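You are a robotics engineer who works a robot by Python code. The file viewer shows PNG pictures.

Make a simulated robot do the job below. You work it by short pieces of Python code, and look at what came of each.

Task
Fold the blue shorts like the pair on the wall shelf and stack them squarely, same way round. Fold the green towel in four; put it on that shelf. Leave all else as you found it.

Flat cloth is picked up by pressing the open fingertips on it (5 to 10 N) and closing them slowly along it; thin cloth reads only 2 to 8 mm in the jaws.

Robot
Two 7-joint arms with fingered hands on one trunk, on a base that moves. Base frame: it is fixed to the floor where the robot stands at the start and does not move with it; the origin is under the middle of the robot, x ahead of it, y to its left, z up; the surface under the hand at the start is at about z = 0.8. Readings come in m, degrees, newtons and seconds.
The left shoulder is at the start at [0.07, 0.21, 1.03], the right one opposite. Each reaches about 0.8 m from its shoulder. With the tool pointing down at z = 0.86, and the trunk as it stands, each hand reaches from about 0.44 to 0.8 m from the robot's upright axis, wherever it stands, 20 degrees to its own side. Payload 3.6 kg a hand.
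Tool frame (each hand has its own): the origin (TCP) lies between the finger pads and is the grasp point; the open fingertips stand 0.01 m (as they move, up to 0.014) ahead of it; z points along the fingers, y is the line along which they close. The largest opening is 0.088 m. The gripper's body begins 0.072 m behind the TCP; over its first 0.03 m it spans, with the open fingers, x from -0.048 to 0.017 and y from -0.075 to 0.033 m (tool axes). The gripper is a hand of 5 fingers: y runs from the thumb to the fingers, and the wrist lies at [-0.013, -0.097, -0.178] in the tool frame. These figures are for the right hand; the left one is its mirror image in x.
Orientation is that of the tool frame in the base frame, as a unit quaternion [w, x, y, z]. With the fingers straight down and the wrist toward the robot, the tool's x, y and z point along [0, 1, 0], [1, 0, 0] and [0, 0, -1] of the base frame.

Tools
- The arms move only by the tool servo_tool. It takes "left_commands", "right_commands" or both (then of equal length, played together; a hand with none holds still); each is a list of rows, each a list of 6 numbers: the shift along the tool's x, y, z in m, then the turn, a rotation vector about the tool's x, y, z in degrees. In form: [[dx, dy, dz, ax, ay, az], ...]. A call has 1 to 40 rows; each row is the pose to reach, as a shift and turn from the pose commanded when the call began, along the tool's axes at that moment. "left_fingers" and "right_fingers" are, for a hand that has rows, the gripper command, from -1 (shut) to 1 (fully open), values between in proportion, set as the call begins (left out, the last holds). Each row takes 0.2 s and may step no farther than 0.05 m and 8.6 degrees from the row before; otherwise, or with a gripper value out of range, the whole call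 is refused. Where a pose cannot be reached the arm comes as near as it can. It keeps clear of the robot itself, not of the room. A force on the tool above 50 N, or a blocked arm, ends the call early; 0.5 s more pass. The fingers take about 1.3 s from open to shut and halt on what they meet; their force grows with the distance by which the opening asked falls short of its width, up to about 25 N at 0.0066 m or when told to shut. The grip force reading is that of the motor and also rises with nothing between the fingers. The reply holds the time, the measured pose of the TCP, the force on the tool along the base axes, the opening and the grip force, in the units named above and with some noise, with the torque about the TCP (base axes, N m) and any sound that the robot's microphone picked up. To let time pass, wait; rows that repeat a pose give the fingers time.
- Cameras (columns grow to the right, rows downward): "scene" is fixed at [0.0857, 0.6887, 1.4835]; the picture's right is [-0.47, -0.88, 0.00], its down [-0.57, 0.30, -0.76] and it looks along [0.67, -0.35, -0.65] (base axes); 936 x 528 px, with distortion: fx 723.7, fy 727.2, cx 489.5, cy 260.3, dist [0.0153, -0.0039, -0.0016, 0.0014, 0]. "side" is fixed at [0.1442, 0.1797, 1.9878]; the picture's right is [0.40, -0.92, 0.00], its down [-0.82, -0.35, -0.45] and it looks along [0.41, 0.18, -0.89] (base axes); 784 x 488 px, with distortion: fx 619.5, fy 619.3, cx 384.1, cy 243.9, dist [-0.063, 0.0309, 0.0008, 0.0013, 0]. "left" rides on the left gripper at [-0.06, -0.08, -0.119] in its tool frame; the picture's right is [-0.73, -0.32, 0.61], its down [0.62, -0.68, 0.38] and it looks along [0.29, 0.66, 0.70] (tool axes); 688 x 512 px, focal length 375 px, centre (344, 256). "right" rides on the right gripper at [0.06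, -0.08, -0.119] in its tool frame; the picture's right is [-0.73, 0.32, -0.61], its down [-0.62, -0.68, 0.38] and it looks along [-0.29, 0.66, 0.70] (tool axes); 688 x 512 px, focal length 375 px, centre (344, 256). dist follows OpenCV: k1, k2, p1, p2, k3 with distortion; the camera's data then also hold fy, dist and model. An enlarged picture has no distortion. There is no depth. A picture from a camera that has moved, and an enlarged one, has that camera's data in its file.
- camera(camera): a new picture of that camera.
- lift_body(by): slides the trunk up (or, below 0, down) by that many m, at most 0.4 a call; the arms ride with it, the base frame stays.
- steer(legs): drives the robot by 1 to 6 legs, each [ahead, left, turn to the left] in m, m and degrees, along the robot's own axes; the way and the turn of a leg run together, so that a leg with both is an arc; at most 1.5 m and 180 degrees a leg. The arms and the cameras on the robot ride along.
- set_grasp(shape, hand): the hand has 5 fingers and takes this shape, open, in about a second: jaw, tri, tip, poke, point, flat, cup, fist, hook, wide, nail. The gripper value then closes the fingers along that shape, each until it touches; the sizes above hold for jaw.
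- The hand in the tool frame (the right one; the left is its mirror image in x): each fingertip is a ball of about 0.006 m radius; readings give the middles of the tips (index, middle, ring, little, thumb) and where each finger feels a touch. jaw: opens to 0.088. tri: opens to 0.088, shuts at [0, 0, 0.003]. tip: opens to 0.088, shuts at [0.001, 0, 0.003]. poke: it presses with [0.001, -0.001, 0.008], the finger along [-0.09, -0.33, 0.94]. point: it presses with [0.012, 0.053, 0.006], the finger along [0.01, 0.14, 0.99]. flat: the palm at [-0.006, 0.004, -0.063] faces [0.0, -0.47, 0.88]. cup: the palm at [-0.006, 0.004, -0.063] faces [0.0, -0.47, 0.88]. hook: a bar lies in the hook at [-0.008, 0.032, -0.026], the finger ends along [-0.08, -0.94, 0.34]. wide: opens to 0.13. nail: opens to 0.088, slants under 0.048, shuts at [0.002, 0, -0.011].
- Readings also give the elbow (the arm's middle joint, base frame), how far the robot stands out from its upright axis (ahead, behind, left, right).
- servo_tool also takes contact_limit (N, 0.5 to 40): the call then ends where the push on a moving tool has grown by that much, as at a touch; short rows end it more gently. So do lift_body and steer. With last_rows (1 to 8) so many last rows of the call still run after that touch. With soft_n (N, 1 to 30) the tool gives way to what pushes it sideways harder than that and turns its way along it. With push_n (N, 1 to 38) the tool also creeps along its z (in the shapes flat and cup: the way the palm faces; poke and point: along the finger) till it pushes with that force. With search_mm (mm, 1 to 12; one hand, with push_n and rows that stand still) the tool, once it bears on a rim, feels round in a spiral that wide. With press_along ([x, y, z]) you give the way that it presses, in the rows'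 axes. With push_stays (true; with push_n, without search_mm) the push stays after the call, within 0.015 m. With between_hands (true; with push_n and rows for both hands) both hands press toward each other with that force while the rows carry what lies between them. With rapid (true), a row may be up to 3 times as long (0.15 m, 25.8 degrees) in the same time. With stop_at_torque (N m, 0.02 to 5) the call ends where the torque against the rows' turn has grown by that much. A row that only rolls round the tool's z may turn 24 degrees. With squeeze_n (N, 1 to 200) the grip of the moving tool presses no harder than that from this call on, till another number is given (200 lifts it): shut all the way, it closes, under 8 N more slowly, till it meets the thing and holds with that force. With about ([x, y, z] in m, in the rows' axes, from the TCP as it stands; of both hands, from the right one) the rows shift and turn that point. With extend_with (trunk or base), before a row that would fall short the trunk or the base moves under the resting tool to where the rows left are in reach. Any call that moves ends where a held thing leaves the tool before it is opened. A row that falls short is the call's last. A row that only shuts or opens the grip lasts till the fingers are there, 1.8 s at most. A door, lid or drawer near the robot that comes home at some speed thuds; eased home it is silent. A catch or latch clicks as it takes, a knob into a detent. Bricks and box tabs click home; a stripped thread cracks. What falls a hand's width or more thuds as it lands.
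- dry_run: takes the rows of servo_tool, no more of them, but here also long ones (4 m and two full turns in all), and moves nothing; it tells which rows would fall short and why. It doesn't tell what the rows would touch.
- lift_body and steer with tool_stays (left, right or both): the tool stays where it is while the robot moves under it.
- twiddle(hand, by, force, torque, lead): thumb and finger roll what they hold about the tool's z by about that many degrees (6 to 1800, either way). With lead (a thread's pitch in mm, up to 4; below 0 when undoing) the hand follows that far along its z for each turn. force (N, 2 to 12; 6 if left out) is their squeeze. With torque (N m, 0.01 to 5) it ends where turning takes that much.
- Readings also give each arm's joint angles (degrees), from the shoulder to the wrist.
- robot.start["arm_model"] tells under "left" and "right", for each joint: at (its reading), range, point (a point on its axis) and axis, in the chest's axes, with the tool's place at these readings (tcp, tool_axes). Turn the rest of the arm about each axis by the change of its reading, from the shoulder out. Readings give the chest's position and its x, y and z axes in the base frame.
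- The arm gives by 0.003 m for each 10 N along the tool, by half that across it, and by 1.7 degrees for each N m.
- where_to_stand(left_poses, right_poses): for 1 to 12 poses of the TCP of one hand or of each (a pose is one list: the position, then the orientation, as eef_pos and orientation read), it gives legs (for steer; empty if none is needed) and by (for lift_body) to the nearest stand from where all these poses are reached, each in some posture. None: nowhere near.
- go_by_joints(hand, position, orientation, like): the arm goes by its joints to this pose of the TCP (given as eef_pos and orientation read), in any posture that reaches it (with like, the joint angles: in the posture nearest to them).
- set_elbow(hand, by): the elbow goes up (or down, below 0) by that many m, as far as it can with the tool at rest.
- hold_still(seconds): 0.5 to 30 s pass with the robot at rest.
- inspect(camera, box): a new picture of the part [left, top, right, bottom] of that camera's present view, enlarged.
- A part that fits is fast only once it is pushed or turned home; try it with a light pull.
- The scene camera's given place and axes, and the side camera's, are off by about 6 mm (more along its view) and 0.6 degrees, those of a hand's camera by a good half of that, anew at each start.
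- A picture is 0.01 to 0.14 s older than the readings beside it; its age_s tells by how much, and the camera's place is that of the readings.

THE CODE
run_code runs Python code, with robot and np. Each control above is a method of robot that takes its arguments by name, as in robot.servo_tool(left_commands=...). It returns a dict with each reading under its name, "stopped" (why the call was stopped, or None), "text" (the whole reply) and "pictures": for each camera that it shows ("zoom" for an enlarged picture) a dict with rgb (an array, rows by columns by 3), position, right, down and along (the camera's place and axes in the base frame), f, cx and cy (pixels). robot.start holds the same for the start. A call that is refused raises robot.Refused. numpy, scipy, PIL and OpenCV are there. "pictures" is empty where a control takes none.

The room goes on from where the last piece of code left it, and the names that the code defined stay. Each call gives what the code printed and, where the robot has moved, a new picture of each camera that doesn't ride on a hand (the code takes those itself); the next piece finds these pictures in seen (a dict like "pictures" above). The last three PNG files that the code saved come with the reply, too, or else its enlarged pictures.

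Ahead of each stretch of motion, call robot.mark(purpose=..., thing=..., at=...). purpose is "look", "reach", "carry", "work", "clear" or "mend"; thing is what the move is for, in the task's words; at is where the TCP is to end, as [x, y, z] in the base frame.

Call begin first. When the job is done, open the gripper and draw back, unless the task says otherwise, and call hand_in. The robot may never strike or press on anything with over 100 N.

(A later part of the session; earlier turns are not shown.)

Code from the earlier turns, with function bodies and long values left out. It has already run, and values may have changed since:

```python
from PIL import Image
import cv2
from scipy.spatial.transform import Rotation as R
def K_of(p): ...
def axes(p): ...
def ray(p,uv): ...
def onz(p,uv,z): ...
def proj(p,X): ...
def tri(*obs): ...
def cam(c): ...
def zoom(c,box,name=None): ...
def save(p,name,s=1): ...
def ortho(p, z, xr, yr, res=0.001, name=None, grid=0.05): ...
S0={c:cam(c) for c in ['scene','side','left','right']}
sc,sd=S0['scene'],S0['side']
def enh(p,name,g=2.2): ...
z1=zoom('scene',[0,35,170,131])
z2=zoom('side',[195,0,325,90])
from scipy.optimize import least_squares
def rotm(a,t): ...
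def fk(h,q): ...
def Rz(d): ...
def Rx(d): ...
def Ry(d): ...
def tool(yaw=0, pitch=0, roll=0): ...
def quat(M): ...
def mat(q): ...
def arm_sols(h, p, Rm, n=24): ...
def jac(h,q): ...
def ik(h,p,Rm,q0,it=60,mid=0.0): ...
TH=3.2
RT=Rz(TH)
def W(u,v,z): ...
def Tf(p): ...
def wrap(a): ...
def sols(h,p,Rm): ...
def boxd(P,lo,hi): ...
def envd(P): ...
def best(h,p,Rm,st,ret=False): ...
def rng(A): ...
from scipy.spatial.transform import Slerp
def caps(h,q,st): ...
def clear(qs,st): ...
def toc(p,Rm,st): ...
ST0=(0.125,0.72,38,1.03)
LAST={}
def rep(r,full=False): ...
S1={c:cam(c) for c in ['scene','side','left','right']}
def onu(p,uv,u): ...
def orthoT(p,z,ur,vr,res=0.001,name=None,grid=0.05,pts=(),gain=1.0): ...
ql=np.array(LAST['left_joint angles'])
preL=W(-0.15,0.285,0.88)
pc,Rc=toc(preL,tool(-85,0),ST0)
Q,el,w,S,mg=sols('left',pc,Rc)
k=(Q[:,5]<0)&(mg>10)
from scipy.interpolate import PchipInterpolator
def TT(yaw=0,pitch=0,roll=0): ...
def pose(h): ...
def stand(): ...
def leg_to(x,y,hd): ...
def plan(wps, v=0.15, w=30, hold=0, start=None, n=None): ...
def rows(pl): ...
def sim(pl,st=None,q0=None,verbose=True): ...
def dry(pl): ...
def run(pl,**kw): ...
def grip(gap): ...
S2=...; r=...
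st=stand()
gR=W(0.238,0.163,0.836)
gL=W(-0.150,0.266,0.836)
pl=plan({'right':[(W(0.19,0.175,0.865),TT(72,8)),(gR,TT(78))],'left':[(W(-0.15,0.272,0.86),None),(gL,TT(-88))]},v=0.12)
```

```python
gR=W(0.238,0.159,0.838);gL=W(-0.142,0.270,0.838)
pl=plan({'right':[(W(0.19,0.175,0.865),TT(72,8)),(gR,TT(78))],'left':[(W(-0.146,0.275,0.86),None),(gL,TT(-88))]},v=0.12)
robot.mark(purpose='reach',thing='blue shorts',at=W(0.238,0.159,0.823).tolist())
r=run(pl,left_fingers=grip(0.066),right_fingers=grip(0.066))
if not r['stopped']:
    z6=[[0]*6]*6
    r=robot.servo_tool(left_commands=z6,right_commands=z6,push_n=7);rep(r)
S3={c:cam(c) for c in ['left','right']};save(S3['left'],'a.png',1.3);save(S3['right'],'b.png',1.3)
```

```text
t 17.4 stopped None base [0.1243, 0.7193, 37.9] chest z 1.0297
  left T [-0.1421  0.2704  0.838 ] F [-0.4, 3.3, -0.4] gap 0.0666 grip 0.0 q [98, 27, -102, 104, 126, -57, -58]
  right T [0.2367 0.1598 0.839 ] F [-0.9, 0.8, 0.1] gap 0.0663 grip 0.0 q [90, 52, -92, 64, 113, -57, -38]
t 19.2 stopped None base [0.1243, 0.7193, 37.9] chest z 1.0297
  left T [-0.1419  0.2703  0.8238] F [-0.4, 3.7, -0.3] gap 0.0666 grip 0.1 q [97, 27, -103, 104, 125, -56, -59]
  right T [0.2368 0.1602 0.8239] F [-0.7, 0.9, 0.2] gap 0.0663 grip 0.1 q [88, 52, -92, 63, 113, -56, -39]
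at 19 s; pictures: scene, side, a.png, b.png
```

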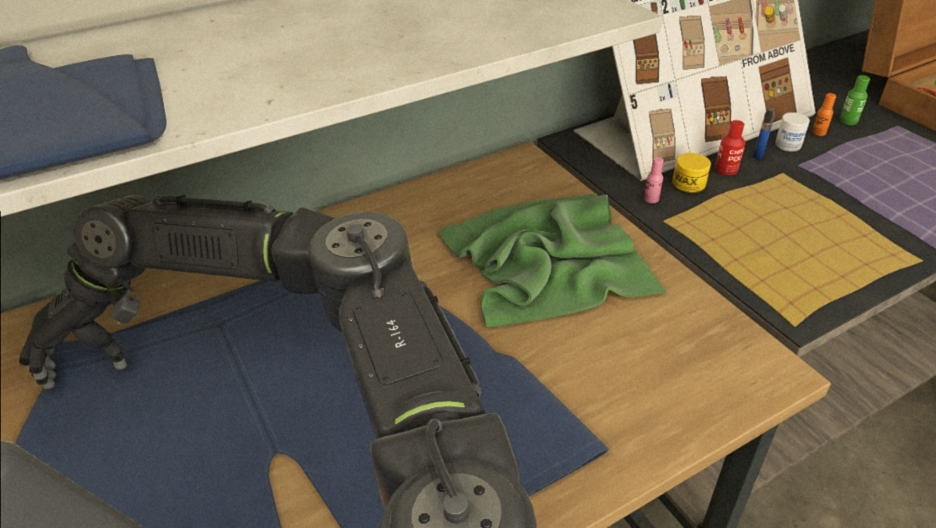

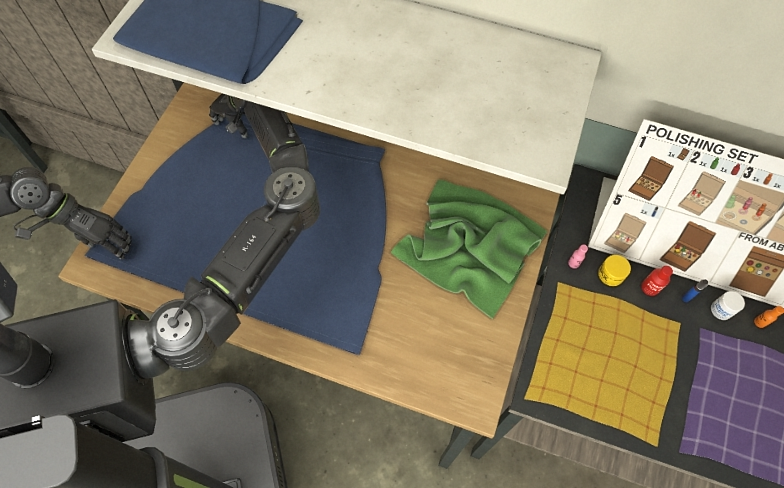

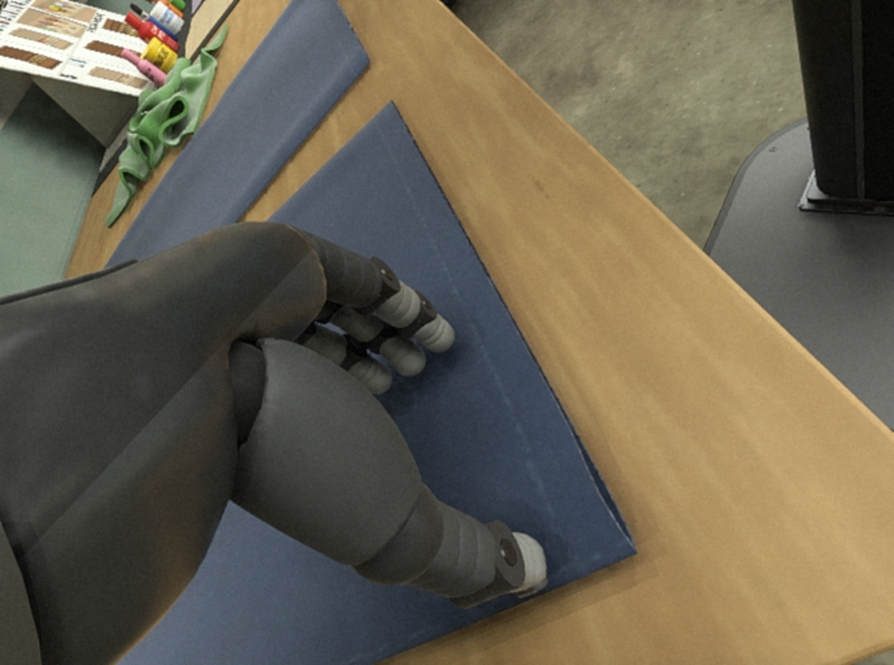

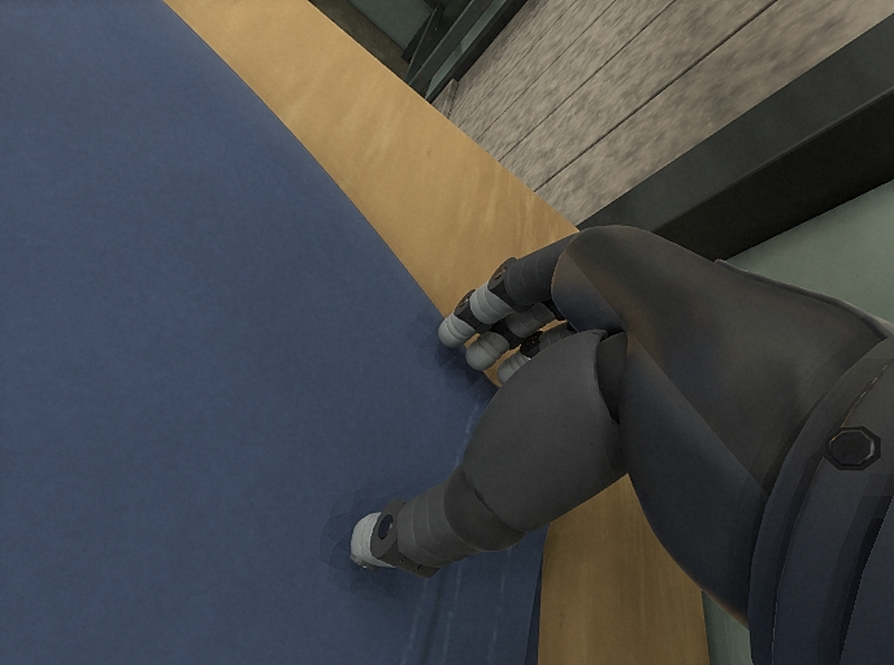

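```python
z6=[[0]*6]*7
r=robot.servo_tool(left_commands=z6,right_commands=z6,push_n=7);rep(r,True)
S3={c:cam(c) for c in ['left','right']};save(S3['left'],'a.png',1.3);save(S3['right'],'b.png',1.3)
```

```text
clock: 20.9
left_eef_pos: [0.4488, 0.943, 0.8119]
left_orientation: [0.001, 0.999, 0.048, 0.0]
left_wrist_force: [-0.1, 3.7, 6.2]
left_mean force: [-0.32, 3.5, 1.36]
left_torque: [-0.59, -0.07, 0.0]
left_finger_gap: 0.0662
left_grasp_force: 0.1
left_shape: jaw
left_fingertips: [[-0.0055, 0.0391, 0.0038], [0.0091, 0.0392, 0.0026], [0.023, 0.0409, -0.0002], [0.0364, 0.0395, -0.0121], [-0.0003, -0.0394, 0.0032]]
left_joint angles: [95.2, 26.7, -103.4, 103.7, 124.0, -55.0, -59.5]
left_elbow: [0.208, 1.194, 1.049]
right_eef_pos: [0.8333, 0.8538, 0.8115]
right_orientation: [0.003, 0.078, 0.997, 0.002]
right_wrist_force: [0.1, 0.7, 7.5]
right_mean force: [-0.5, 0.84, 2.07]
right_torque: [0.1, -0.17, -0.09]
right_finger_gap: 0.0664
right_grasp_force: 0.0
right_shape: jaw
right_fingertips: [[0.0051, 0.0388, 0.0036], [-0.0092, 0.0394, 0.0034], [-0.0217, 0.0389, 0.0001], [-0.036, 0.0375, -0.0112], [0.0006, -0.0391, 0.0031]]
right_joint angles: [86.1, 51.6, -91.1, 62.6, 112.7, -54.3, -40.4]
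right_elbow: [0.616, 0.554, 1.015]
left joints allow a turn about the tool's z of: [80.0, -40.0]
right joints allow a turn about the tool's z of: [130.0, -30.0]
trunk travel left (down, up): [-0.566, 0.374]
robot x, y, heading: [0.1243, 0.7193, 37.9]
stands out: [0.7, 0.27, 0.39, 0.5]
chest position: [0.1283, 0.7212, 1.0299]
chest axes: [[0.7874, 0.6164, -0.0018], [-0.6164, 0.7874, 0.0004], [0.0017, 0.0008, 1.0]]
at 21 s; pictures: scene, side, a.png, b.png
```

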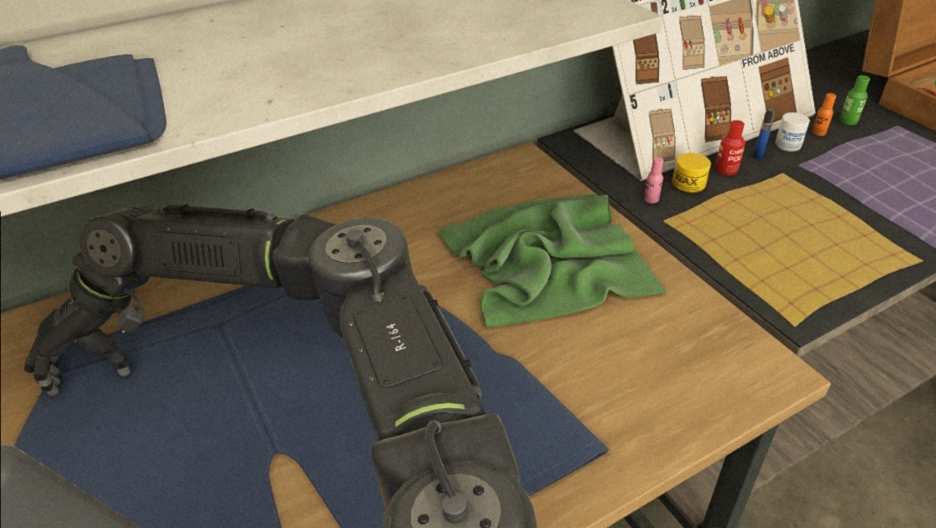

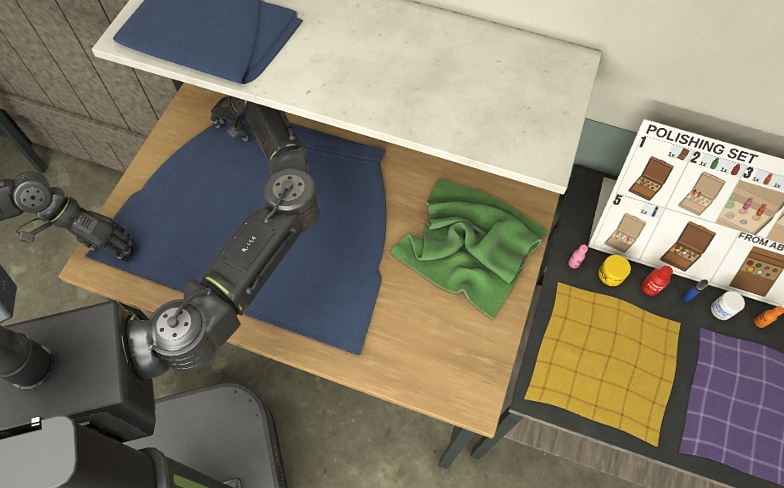

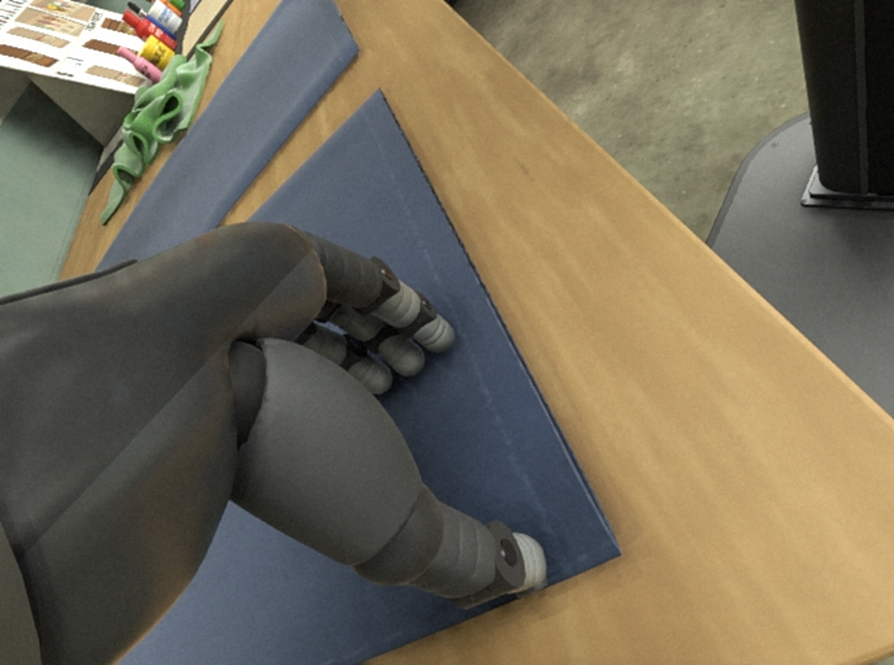

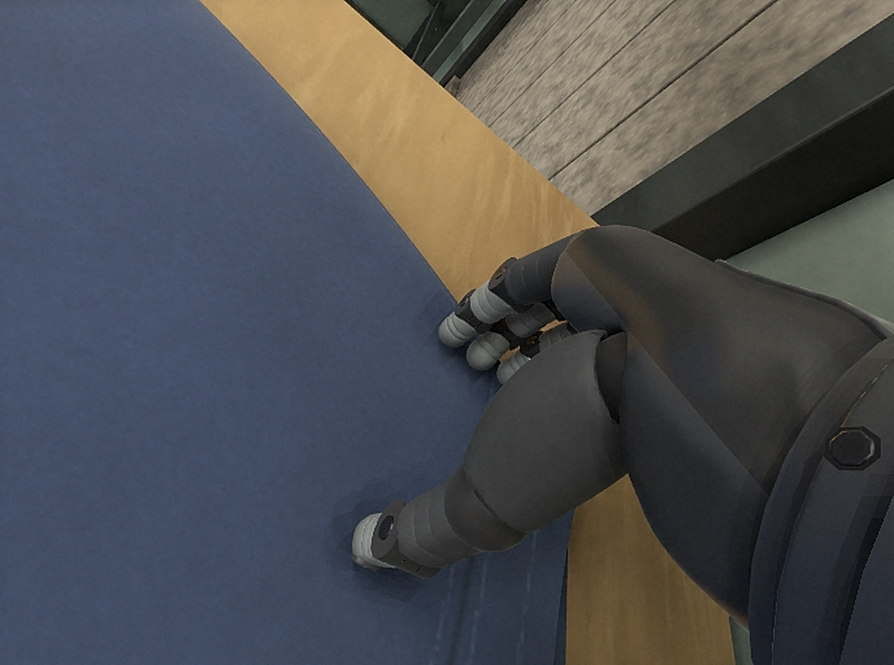

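```python
robot.mark(purpose='work',thing='blue shorts',at=W(0.233,0.135,0.812).tolist())
sh=[0.005,0.010,0.015,0.020,0.025,0.025,0.025,0.025]
r=robot.servo_tool(left_commands=[[0,s,0,0,0,0] for s in sh],right_commands=[[0,-s,0,0,0,0] for s in sh],push_n=7,left_fingers=-1,right_fingers=-1);rep(r)
S3={c:cam(c) for c in ['left','right']};save(S3['left'],'a.png',1.3);save(S3['right'],'b.png',1.3)
```

```text
t 23.1 stopped None base [0.1243, 0.7192, 37.8] chest z 1.0298
  left T [-0.1413  0.244   0.8131] F [1.2, 1.1, 7.9] gap 0.0082 grip 0.1 q [95, 24, -103, 105, 122, -53, -56]
  right T [0.2313 0.1345 0.8121] F [-1.4, 1.5, 9.2] gap 0.0183 grip 0.1 q [86, 56, -90, 67, 112, -55, -41]
at 24 s; pictures: scene, side, a.png, b.png
```

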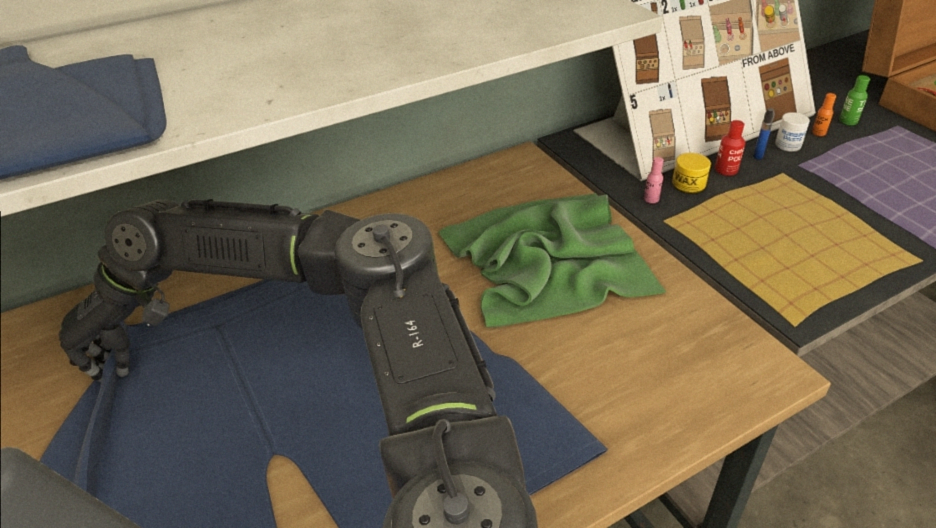

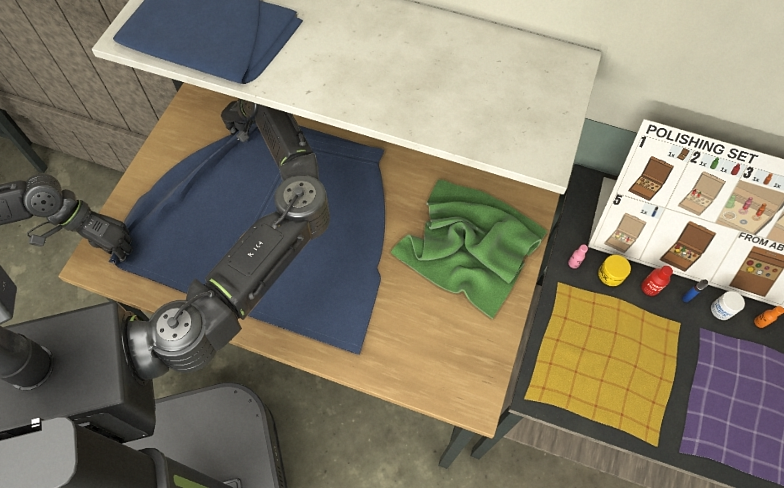

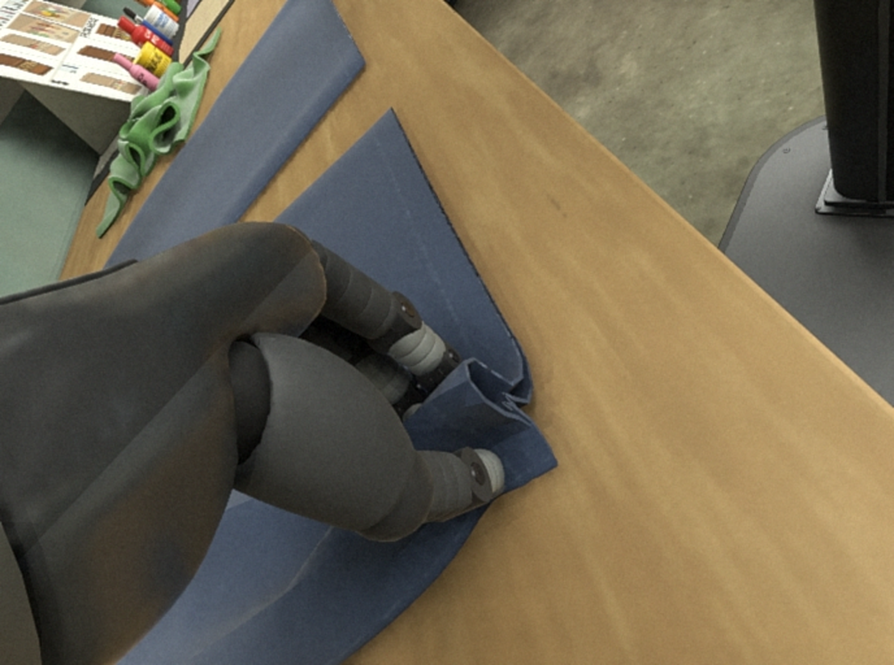

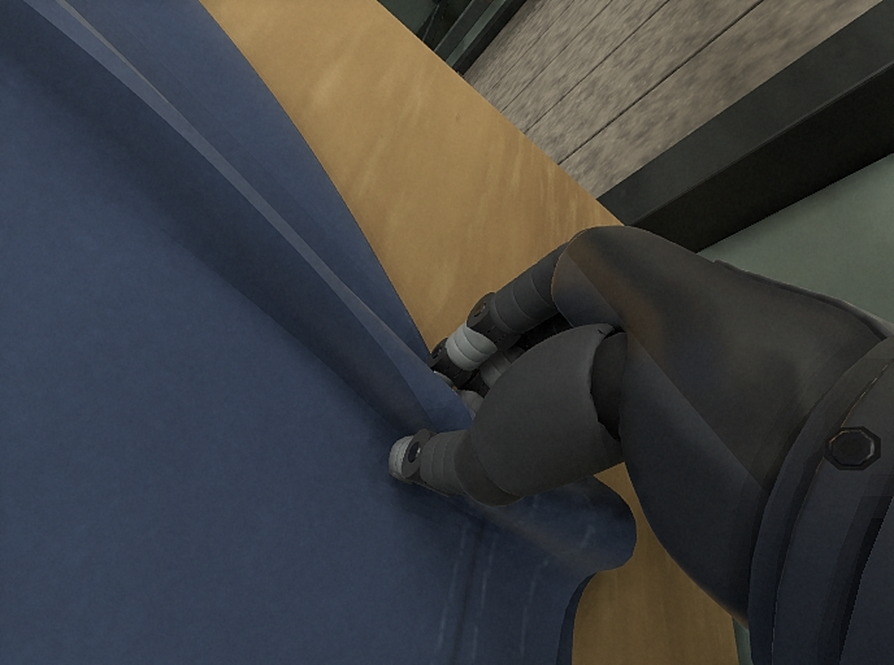

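```python
r=robot.camera(camera='side');print(r['text'][:1500])
pl=plan({'right':[(W(0.232,0.128,0.85),TT(79,5)),(W(0.234,0.105,0.895),TT(80,18))],'left':[(W(-0.141,0.215,0.88),None),(W(-0.141,0.135,0.97),TT(-85))]},v=0.11)
sim(pl);dry(pl)
```

```text
taken
sim rows 10 err 0.0 {'left': 0.039, 'right': 0.016, 'arms': 0.17} {'right': [79, 64, -72, 70, 123, -57, -52], 'left': [106, 10, -85, 102, 125, -62, -31]}
dry: every row is in reach
left fingertips at the last pose, as now bent (base frame): [[0.454, 0.801, 0.964], [0.471, 0.807, 0.963], [0.481, 0.811, 0.966], [0.495, 0.812, 0.976], [0.457, 0.815, 0.964]]
right fingertips at the last pose, as now bent (base frame): [[0.83, 0.804, 0.888], [0.844, 0.802, 0.888], [0.857, 0.797, 0.89], [0.869, 0.793, 0.9], [0.833, 0.79, 0.884]]
at 24 s; pictures: scene, side
```

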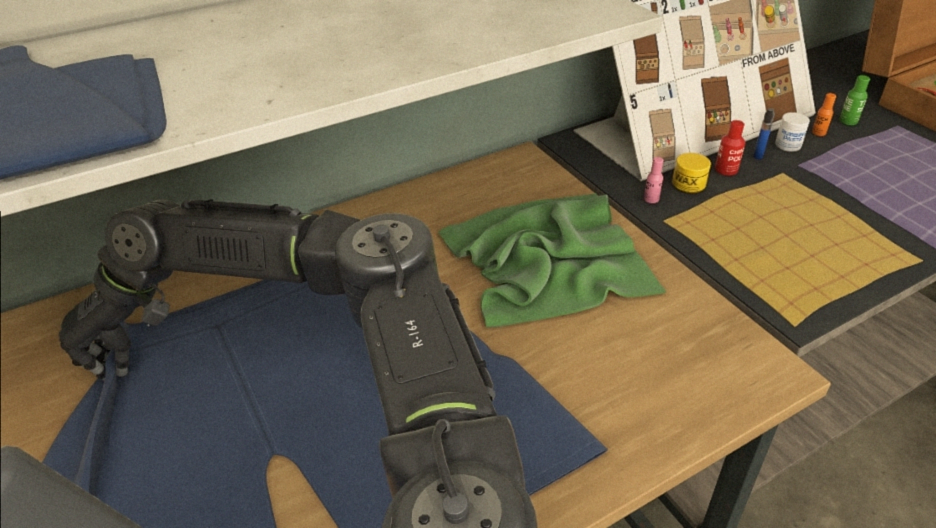

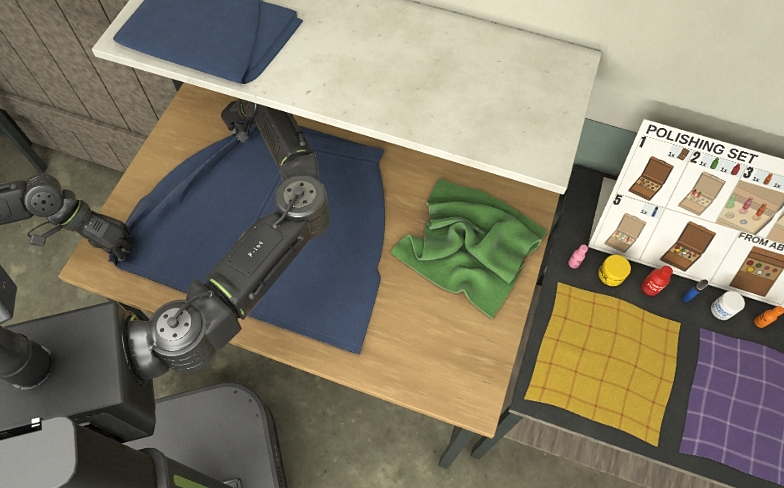

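```python
st0=stand()
pl1=plan({'right':[(W(0.232,0.125,0.85),TT(79,5)),(W(0.234,0.10,0.888),TT(80,18))],'left':[(W(-0.141,0.225,0.87),None),(W(-0.141,0.15,0.96),TT(-86))]},v=0.11)
q1=sim(pl1)
for tr in (0.2,0.24,0.28,0.32):
    d=RT@np.array([0,-tr,0]);st=(st0[0]+d[0],st0[1]+d[1],st0[2],st0[3])
    stt={'right':(W(0.234,-0.10,0.888),TT(80,18)),'left':(W(-0.141,0.15-tr,0.96),TT(-86))}
    q=dict(q1);q['right']=ik('right',*toc(*stt['right'],st),q1['right'])[0]
    p3=plan({'right':[(W(0.236,-0.118,0.86),TT(85,25)),(W(0.238,-0.128,0.83),TT(88,30))],'left':[(W(-0.141,-0.19,0.90),None),(W(-0.141,-0.24,0.83),TT(-88))]},start=stt)
    print(tr,end=' ');qq=sim(p3,st,q)
    print('   left wrist in chest',fk('left',qq['left'])[2][[3,5]].round(3).tolist())
```

```text
sim rows 10 err 0.0 {'left': 0.038, 'right': 0.02, 'arms': 0.184} {'right': [78, 65, -72, 70, 124, -56, -53], 'left': [104, 12, -86, 102, 125, -62, -34]}
0.2 sim rows 9 err 0.0 {'left': 0.045, 'right': 0.026, 'arms': 0.043} {'right': [57, 61, -51, 56, 137, -65, -81], 'left': [93, -19, -96, 90, 104, -47, -19]}
   left wrist in chest [[0.347, 0.079, 0.014], [0.281, -0.203, -0.022]]
0.24 sim rows 8 err 0.0 {'left': 0.045, 'right': 0.028, 'arms': 0.065} {'right': [59, 57, -52, 56, 134, -62, -78], 'left': [93, -12, -96, 95, 105, -48, -21]}
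   left wrist in chest [[0.361, 0.114, 0.013], [0.304, -0.171, -0.022]]
0.28 sim rows 7 err 0.0 {'left': 0.045, 'right': 0.03, 'arms': 0.087} {'right': [61, 52, -53, 55, 131, -59, -75], 'left': [92, -6, -96, 99, 106, -49, -24]}
   left wrist in chest [[0.37, 0.15, 0.011], [0.327, -0.138, -0.022]]
0.32 sim rows 6 err 0.0 {'left': 0.045, 'right': 0.031, 'arms': 0.108} {'right': [63, 47, -54, 52, 128, -57, -73], 'left': [92, 1, -96, 102, 108, -50, -29]}
   left wrist in chest [[0.375, 0.185, 0.008], [0.349, -0.105, -0.022]]
at 24 s; pictures: none, as the robot has not moved
```

```python
pl1=plan({'right':[(W(0.232,0.127,0.845),TT(79,5)),(W(0.233,0.108,0.88),TT(80,18))],'left':[(W(-0.141,0.22,0.875),None),(W(-0.141,0.135,0.965),TT(-86))]},v=0.10)
robot.mark(purpose='work',thing='blue shorts',at=W(0.233,0.108,0.88).tolist())
r=run(pl1)
def hands(s=1.3):
    S={c:cam(c) for c in ['left','right']};save(S['left'],'a.png',s);save(S['right'],'b.png',s);return S
S4=hands()
```

```text
t 27.0 stopped None base [0.1243, 0.7193, 37.9] chest z 1.0298
  left T [-0.1401  0.1356  0.9605] F [0.1, 3.4, -0.9] gap 0.0 grip 24.7 q [112, 10, -92, 102, 132, -57, -36]
  right T [0.2334 0.1081 0.876 ] F [-1.5, -0.1, -0.1] gap 0.0 grip 25.0 q [81, 66, -79, 72, 127, -53, -54]
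at 27 s; pictures: scene, side, a.png, b.png
```

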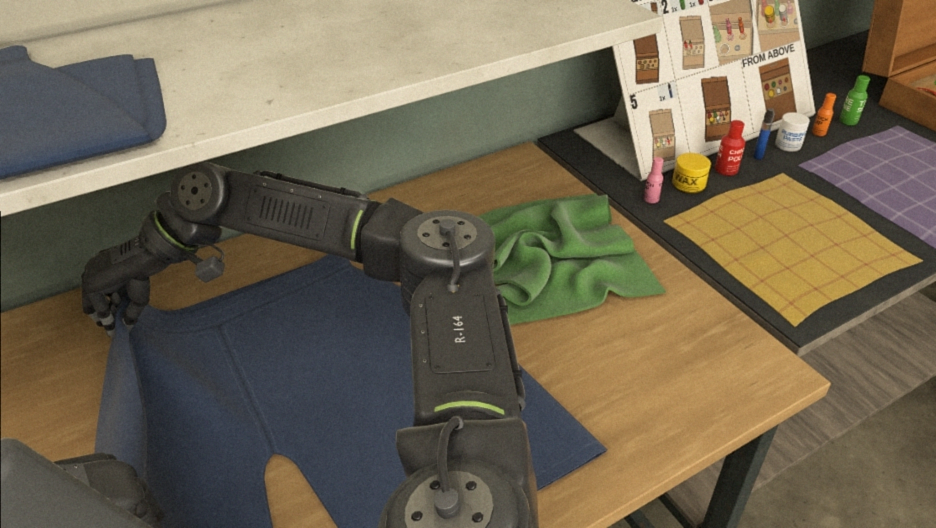

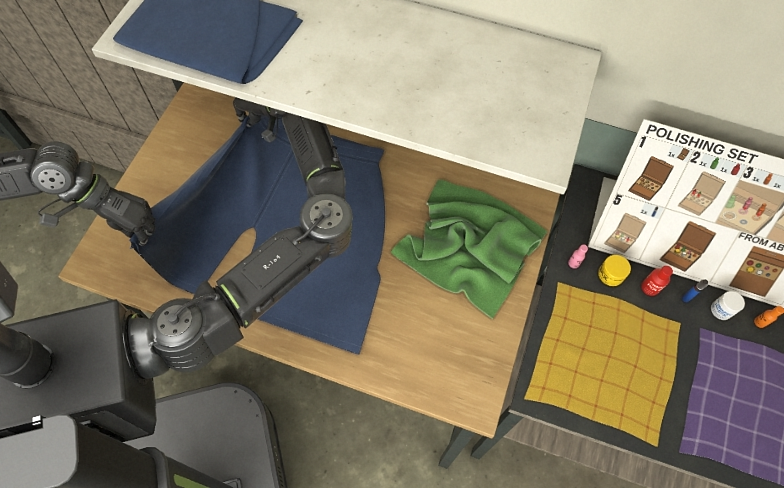

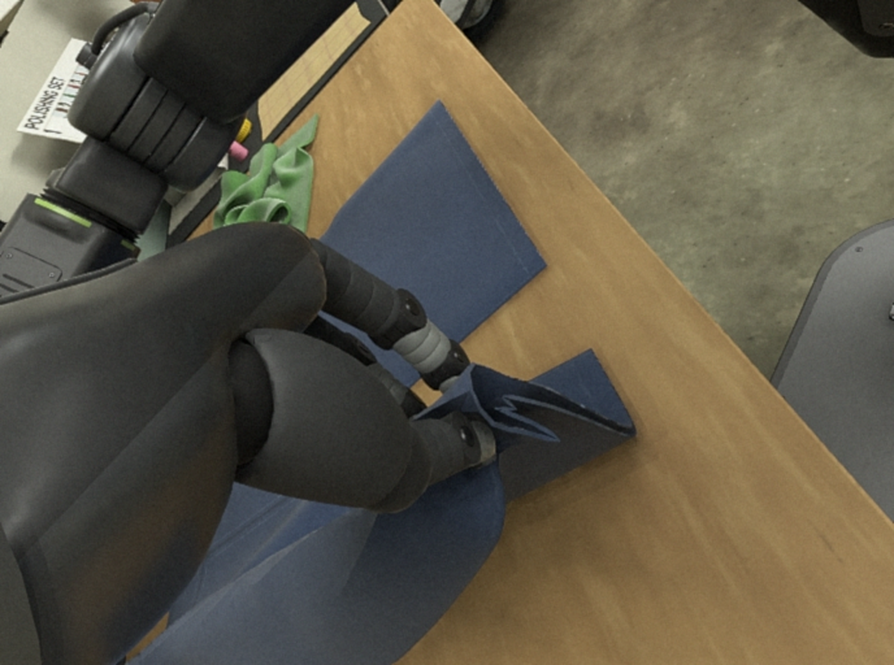

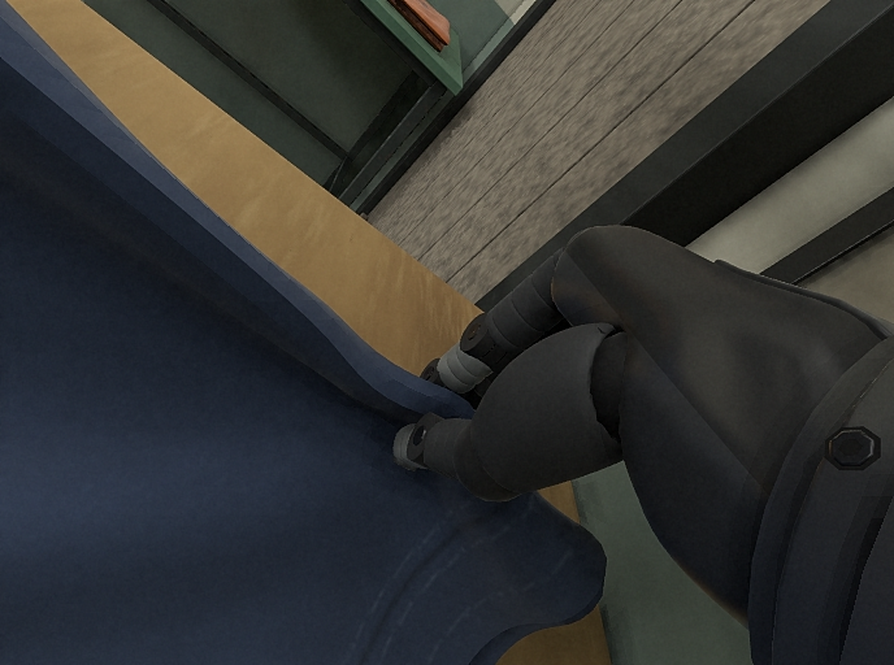

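```python
st0=stand();d=RT@np.array([0,-0.22,0])
robot.mark(purpose='work',thing='blue shorts',at=W(0.233,-0.112,0.876).tolist())
r=robot.steer(legs=[leg_to(st0[0]+d[0],st0[1]+d[1],st0[2])]);rep(r)
S4=hands()
```

```text
t 29.7 stopped None base [0.1387, 0.4991, 38.1] chest z 1.0298
  left T [-0.1411 -0.0815  0.9603] F [0.1, 3.4, -0.8] gap 0.0 grip 25.4 q [112, 10, -92, 103, 132, -56, -35]
  right T [ 0.2323 -0.1089  0.8758] F [-1.5, 0.5, 0.5] gap 0.0 grip 25.5 q [81, 66, -79, 72, 127, -53, -54]
at 30 s; pictures: scene, side, a.png, b.png
```

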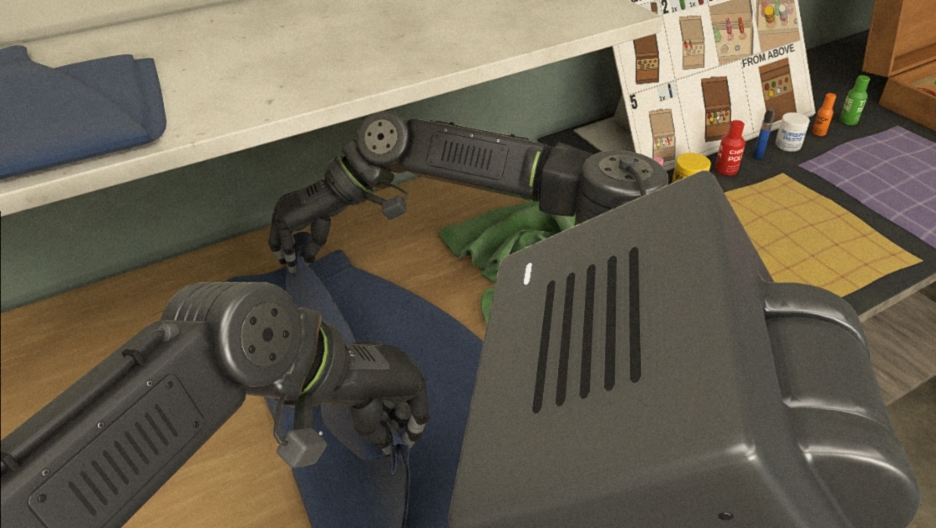

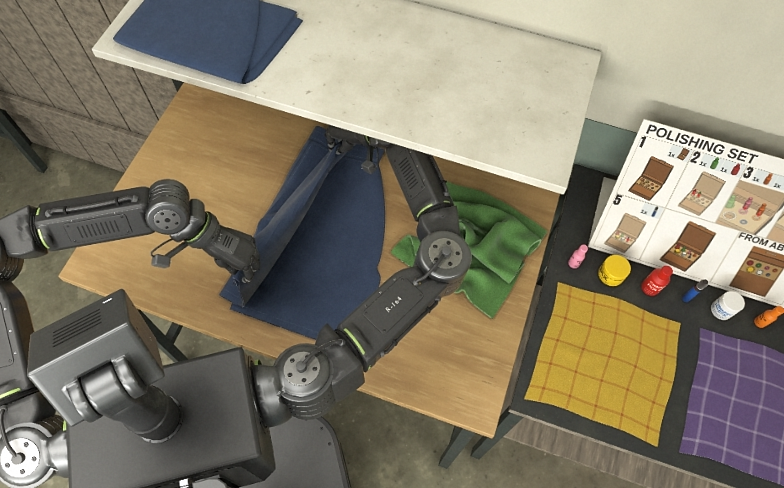

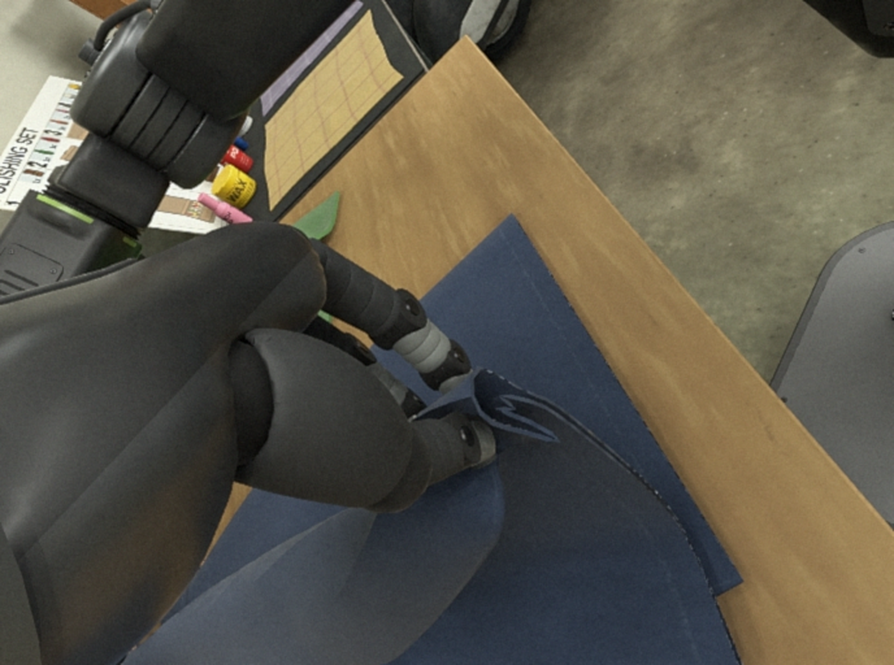

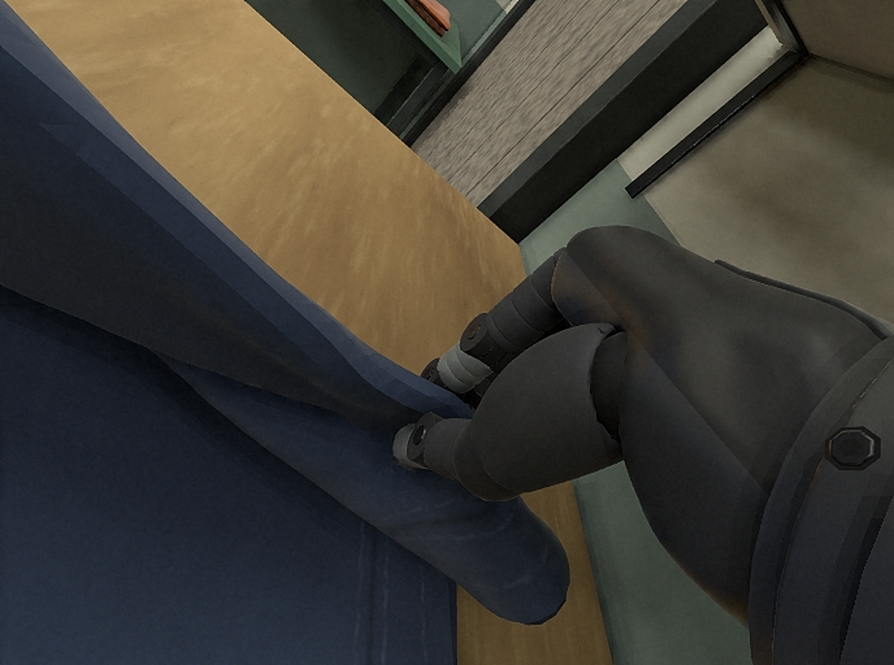

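```python
p=zoom('side',[190,100,430,360],'b.png')
orthoT(p,0.806,(-0.27,0.33),(-0.42,0.18),0.00075,'a.png',gain=1.4)
p=zoom('scene',[180,200,460,400]);enh(p,'c.png',2.0)
```

```text
at 30 s; pictures: b.png, a.png, c.png
```

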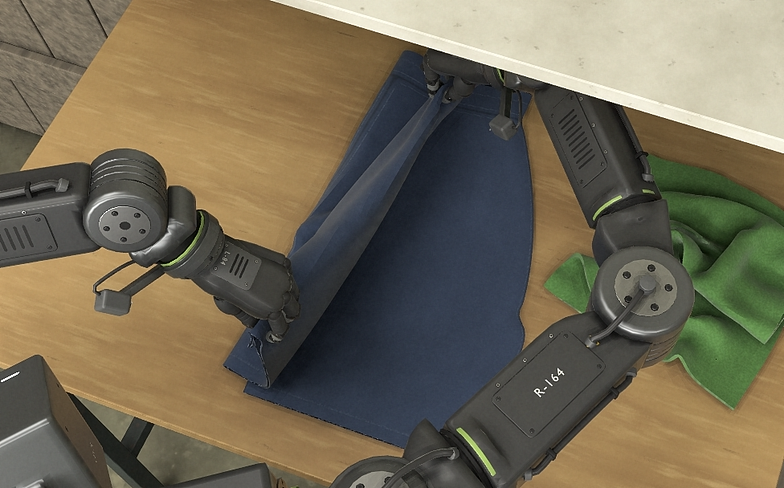

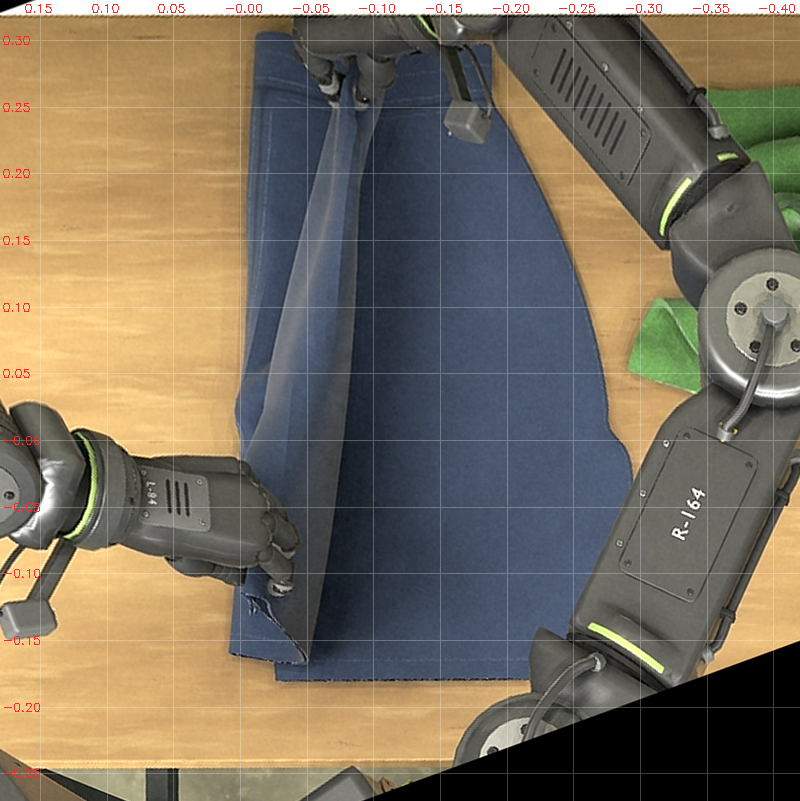

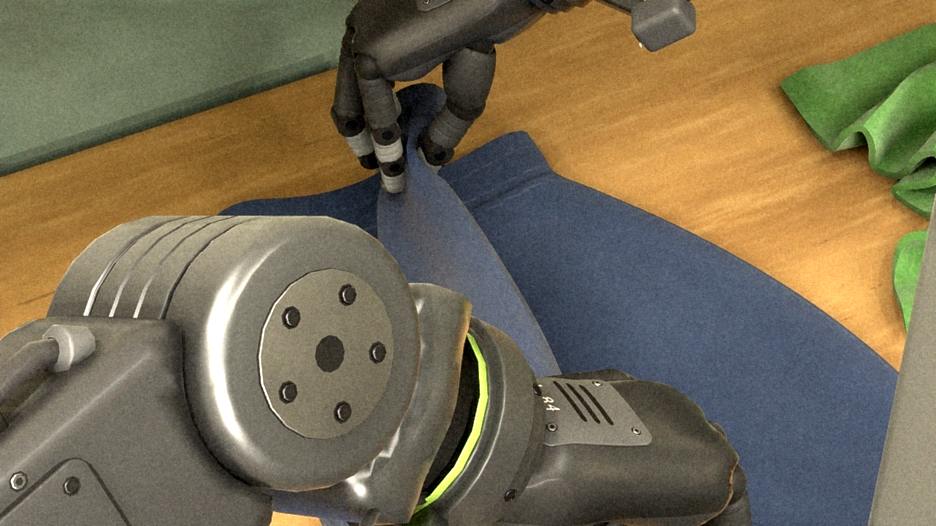

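```python
L3=S3['left'];L2=S2['left'];L4=S4['left']
print('right hem outer',Tf(onz(L4,(513/1.3,213/1.3),0.804)),'inner',Tf(onz(L4,(742/1.3,583/1.3),0.804)),'table corner',Tf(onz(L4,(468/1.3,36/1.3),0.80)))
print('L2 hem',Tf(onz(L2,(655/1.3,540/1.3),0.804)),Tf(onz(L2,(456/1.3,155/1.3),0.804)),Tf(onz(L2,(431/1.3,115/1.3),0.804)),Tf(onz(L2,(374/1.3,4/1.3),0.804)))
print('side',[Tf(onz(sd,uv,0.804)) for uv in ((85,256),(201,298),(231,308),(360,354))],Tf(onz(sd,(494,436),0.80)))
# bundle adjustment of the four mounts
OBS=[ # (z or None, [(cam,pic,uv)...])
(0.804,[('side',sd,(85,256)),('left',L2,(655/1.3,540/1.3)),('right',S1['right'],(343/1.3,464/1.3))]),
(0.804,[('side',sd,(201,298)),('left',L2,(456/1.3,155/1.3))]),
(0.804,[('side',sd,(231,308)),('left',L2,(431/1.3,115/1.3)),('left',L4,(742/1.3,583/1.3))]),
(0.804,[('side',sd,(360,354)),('scene',sc,(607,449)),('left',L2,(374/1.3,4/1.3)),('left',L4,(513/1.3,213/1.3)),('left',S0['left'],(659/1.3,298/1.3))]),
(0.800,[('side',sd,(494,435)),('scene',sc,(830,385)),('left',L4,(468/1.3,36/1.3))]),
(0.800,[('side',sd,(59,276)),('right',S1['right'],(230/1.3,461/1.3))]),
(0.803,[('side',sd,(494,318)),('scene',sc,(664,292)),('right',S0['right'],(184/1.3,339/1.3))]),
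(0.803,[('side',sd,(390,252)),('scene',sc,(486,326)),('left',S0['left'],(480/1.3,161/1.3))]),
(0.803,[('side',sd,(547,231)),('scene',sc,(608,196)),('right',S0['right'],(389/1.3,202/1.3))]),
(None,[('side',sd,(384,149)),('scene',sc,(343,248)),('left',S0['left'],(344/1.3,141/1.3))]),
(None,[('side',sd,(234,103)),('scene',sc,(52,345)),('right',S2['right'],(583/1.3,556/1.3))]),
(None,[('side',sd,(226,116)),('right',S2['right'],(540/1.3,556/1.3))]),
(None,[('side',sd,(565,189)),('scene',sc,(661,19))]),
(None,[('side',z2,(622,117)),('scene',z1,(839,127))]),
(None,[('side',z2,(590,72)),('scene',z1,(724,108))]),
(0.800,[('side',sd,(558,283)),('scene',sc,(665,221)),('right',S0['right'],(386/1.3,309/1.3))]),
(0.800,[('side',sd,(525,399)),('scene',sc,(794,325)),('right',S0['right'],(196/1.3,635/1.3))]),
]
OBS[8]=(0.803,[o for o in OBS[8][1] if o[0]!='scene']);OBS[-1]=(None,OBS[-1][1]);OBS[-2]=(None,OBS[-2][1])
CN=['side','scene','left','right'];COR={c:np.zeros(6) for c in CN}
def fix(c,p,x=None):
    x=COR[c] if x is None else x;A=axes(p);q=dict(p);q['position']=np.array(p['position'])+A@x[:3]
    A=A@R.from_rotvec(x[3:]).as_matrix();q['right'],q['down'],q['along']=A.T;return q
def bundle(OBS):
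    X0=[tri(*[(p,uv) for c,p,uv in o])[0] for z,o in OBS]
    def f(x):
        r=[];cs={c:x[6*i:6*i+6] for i,c in enumerate(CN)}
        for c in CN:
            k=1 if c in('side','scene') else 0.6
            r+=list(cs[c][:3]/(0.006*k)*[1,1,0.5])+list(cs[c][3:]/np.radians(0.5*k))
        for i,(z,o) in enumerate(OBS):
            X=x[24+3*i:27+3*i]
            if z:r.append((X[2]-z)/0.0015)
            for c,p,uv in o:r+=list((proj(fix(c,p,cs[c]),X)[0]-uv)/(1.5*max(1,p['f']/1200)))
        return np.array(r)
    s=least_squares(f,np.r_[np.zeros(24),np.ravel(X0)],loss='soft_l1',x_scale=0.01)
    for i,c in enumerate(CN):COR[c]=s.x[6*i:6*i+6];print(c,COR[c][:3],np.degrees(COR[c][3:]))
    for i,(z,o) in enumerate(OBS):
        X=s.x[24+3*i:27+3*i];print(i,Tf(X),[round(float(np.linalg.norm(proj(fix(c,p),X)[0]-uv)),1) for c,p,uv in o])
bundle(OBS)
```

```text
right hem outer [-0.1689 -0.3156  0.804 ] inner [-0.1689 -0.0262  0.804 ] table corner [-0.231 -0.608  0.8  ]
L2 hem [-0.1678  0.3214  0.804 ] [-0.1699  0.035   0.804 ] [-0.1671 -0.0358  0.804 ] [-0.1681 -0.3382  0.804 ]
side [array([-0.1803,  0.3226,  0.804 ]), array([-0.1791,  0.0404,  0.804 ]), array([-0.1772, -0.0278,  0.804 ]), array([-0.1761, -0.3098,  0.804 ])] [-0.2368 -0.6008  0.8   ]
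side [ 0.0006 -0.0028 -0.0061] [ 0.2551  0.3855 -0.0008]
scene [-0.0038 -0.0013  0.0018] [ 0.295  -0.402   0.0727]
left [-0.0003 -0.0002  0.0066] [-0.0491  0.0034  0.0548]
right [-0.0002  0.     -0.0003] [ 0.0394 -0.0874 -0.0872]
0 [-0.1664  0.3182  0.8043] [1.5, 0.2, 0.2]
1 [-0.1683  0.0374  0.8038] [0.2, 0.2]
2 [-0.1667 -0.03    0.804 ] [0.8, 0.9, 0.4]
3 [-0.1668 -0.3152  0.8048] [0.2, 0.4, 1.8, 1.0, 0.4]
4 [-0.2282 -0.6063  0.7992] [1.3, 0.7, 1.0]
5 [-0.2343  0.3487  0.7998] [2.7, 0.6]
6 [-0.0018 -0.5438  0.8027] [0.5, 0.7, 0.2]
7 [ 0.0674 -0.2976  0.8033] [1.3, 0.4, 0.3]
8 [ 0.2331 -0.6029  0.803 ] [1.0, 0.5]
9 [ 0.3075 -0.1946  0.8117] [0.6, 0.3, 0.1]
10 [0.3087 0.1934 0.817 ] [0.1, 0.1, 0.1]
11 [0.2751 0.2016 0.8037] [0.1, 0.0]
12 [ 0.1167 -0.5755  1.1384] [0.3, 0.2]
13 [ 0.3134 -0.0256  1.143 ] [0.2, 0.2]
14 [ 0.3273 -0.0073  1.1458] [0.1, 0.1]
15 [ 0.1202 -0.6515  0.8037] [0.6, 0.2, 0.4]
16 [-0.1386 -0.6447  0.8027] [1.4, 0.3, 0.3]
at 30 s; pictures: none, as the robot has not moved
```

```python
_cam=cam;_zoom=zoom
def cam(c): return fix(c,_cam(c))
def zoom(c,box,name=None): return fix(c,_zoom(c,box,name))
SD=fix('side',sd);SC=fix('scene',sc)
pl=plan({'right':[(W(0.233,-0.110,0.855),TT(87,15)),(W(0.234,-0.110,0.828),TT(94,12))],'left':[(W(-0.142,-0.16,0.912),None),(W(-0.143,-0.220,0.828),TT(-90))]},v=0.10)
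sim(pl);d=dry(pl)
if d['text'].startswith('every'):
    robot.mark(purpose='work',thing='blue shorts',at=W(-0.143,-0.22,0.828).tolist())
    r=run(pl)
    S5=hands()
    p=zoom('side',[190,100,430,360]);orthoT(p,0.81,(-0.27,0.33),(-0.42,0.18),0.00075,'c.png',gain=1.4)
```

```text
sim rows 11 err 0.0 {'left': 0.043, 'right': 0.036, 'arms': 0.066} {'right': [74, 55, -69, 54, 123, -70, -70], 'left': [93, -13, -97, 95, 107, -47, -24]}
dry: every row is in reach
left fingertips at the last pose, as now bent (base frame): [[0.469, 0.445, 0.826], [0.487, 0.451, 0.825], [0.498, 0.453, 0.828], [0.511, 0.454, 0.838], [0.474, 0.458, 0.826]]
right fingertips at the last pose, as now bent (base frame): [[0.839, 0.587, 0.825], [0.852, 0.588, 0.825], [0.869, 0.587, 0.827], [0.881, 0.586, 0.838], [0.846, 0.576, 0.823]]
t 32.5 stopped None base [0.1387, 0.4991, 38.1] chest z 1.03
  left T [-0.1432 -0.2203  0.8285] F [1.6, 4.2, 0.4] gap 0.0 grip 25.1 q [89, -13, -93, 95, 101, -52, -21]
  right T [ 0.2339 -0.1101  0.8285] F [-2.4, -0.2, 2.2] gap 0.0 grip 24.8 q [79, 57, -80, 55, 131, -67, -72]
at 32 s; pictures: scene, side, a.png, b.png, c.png
```

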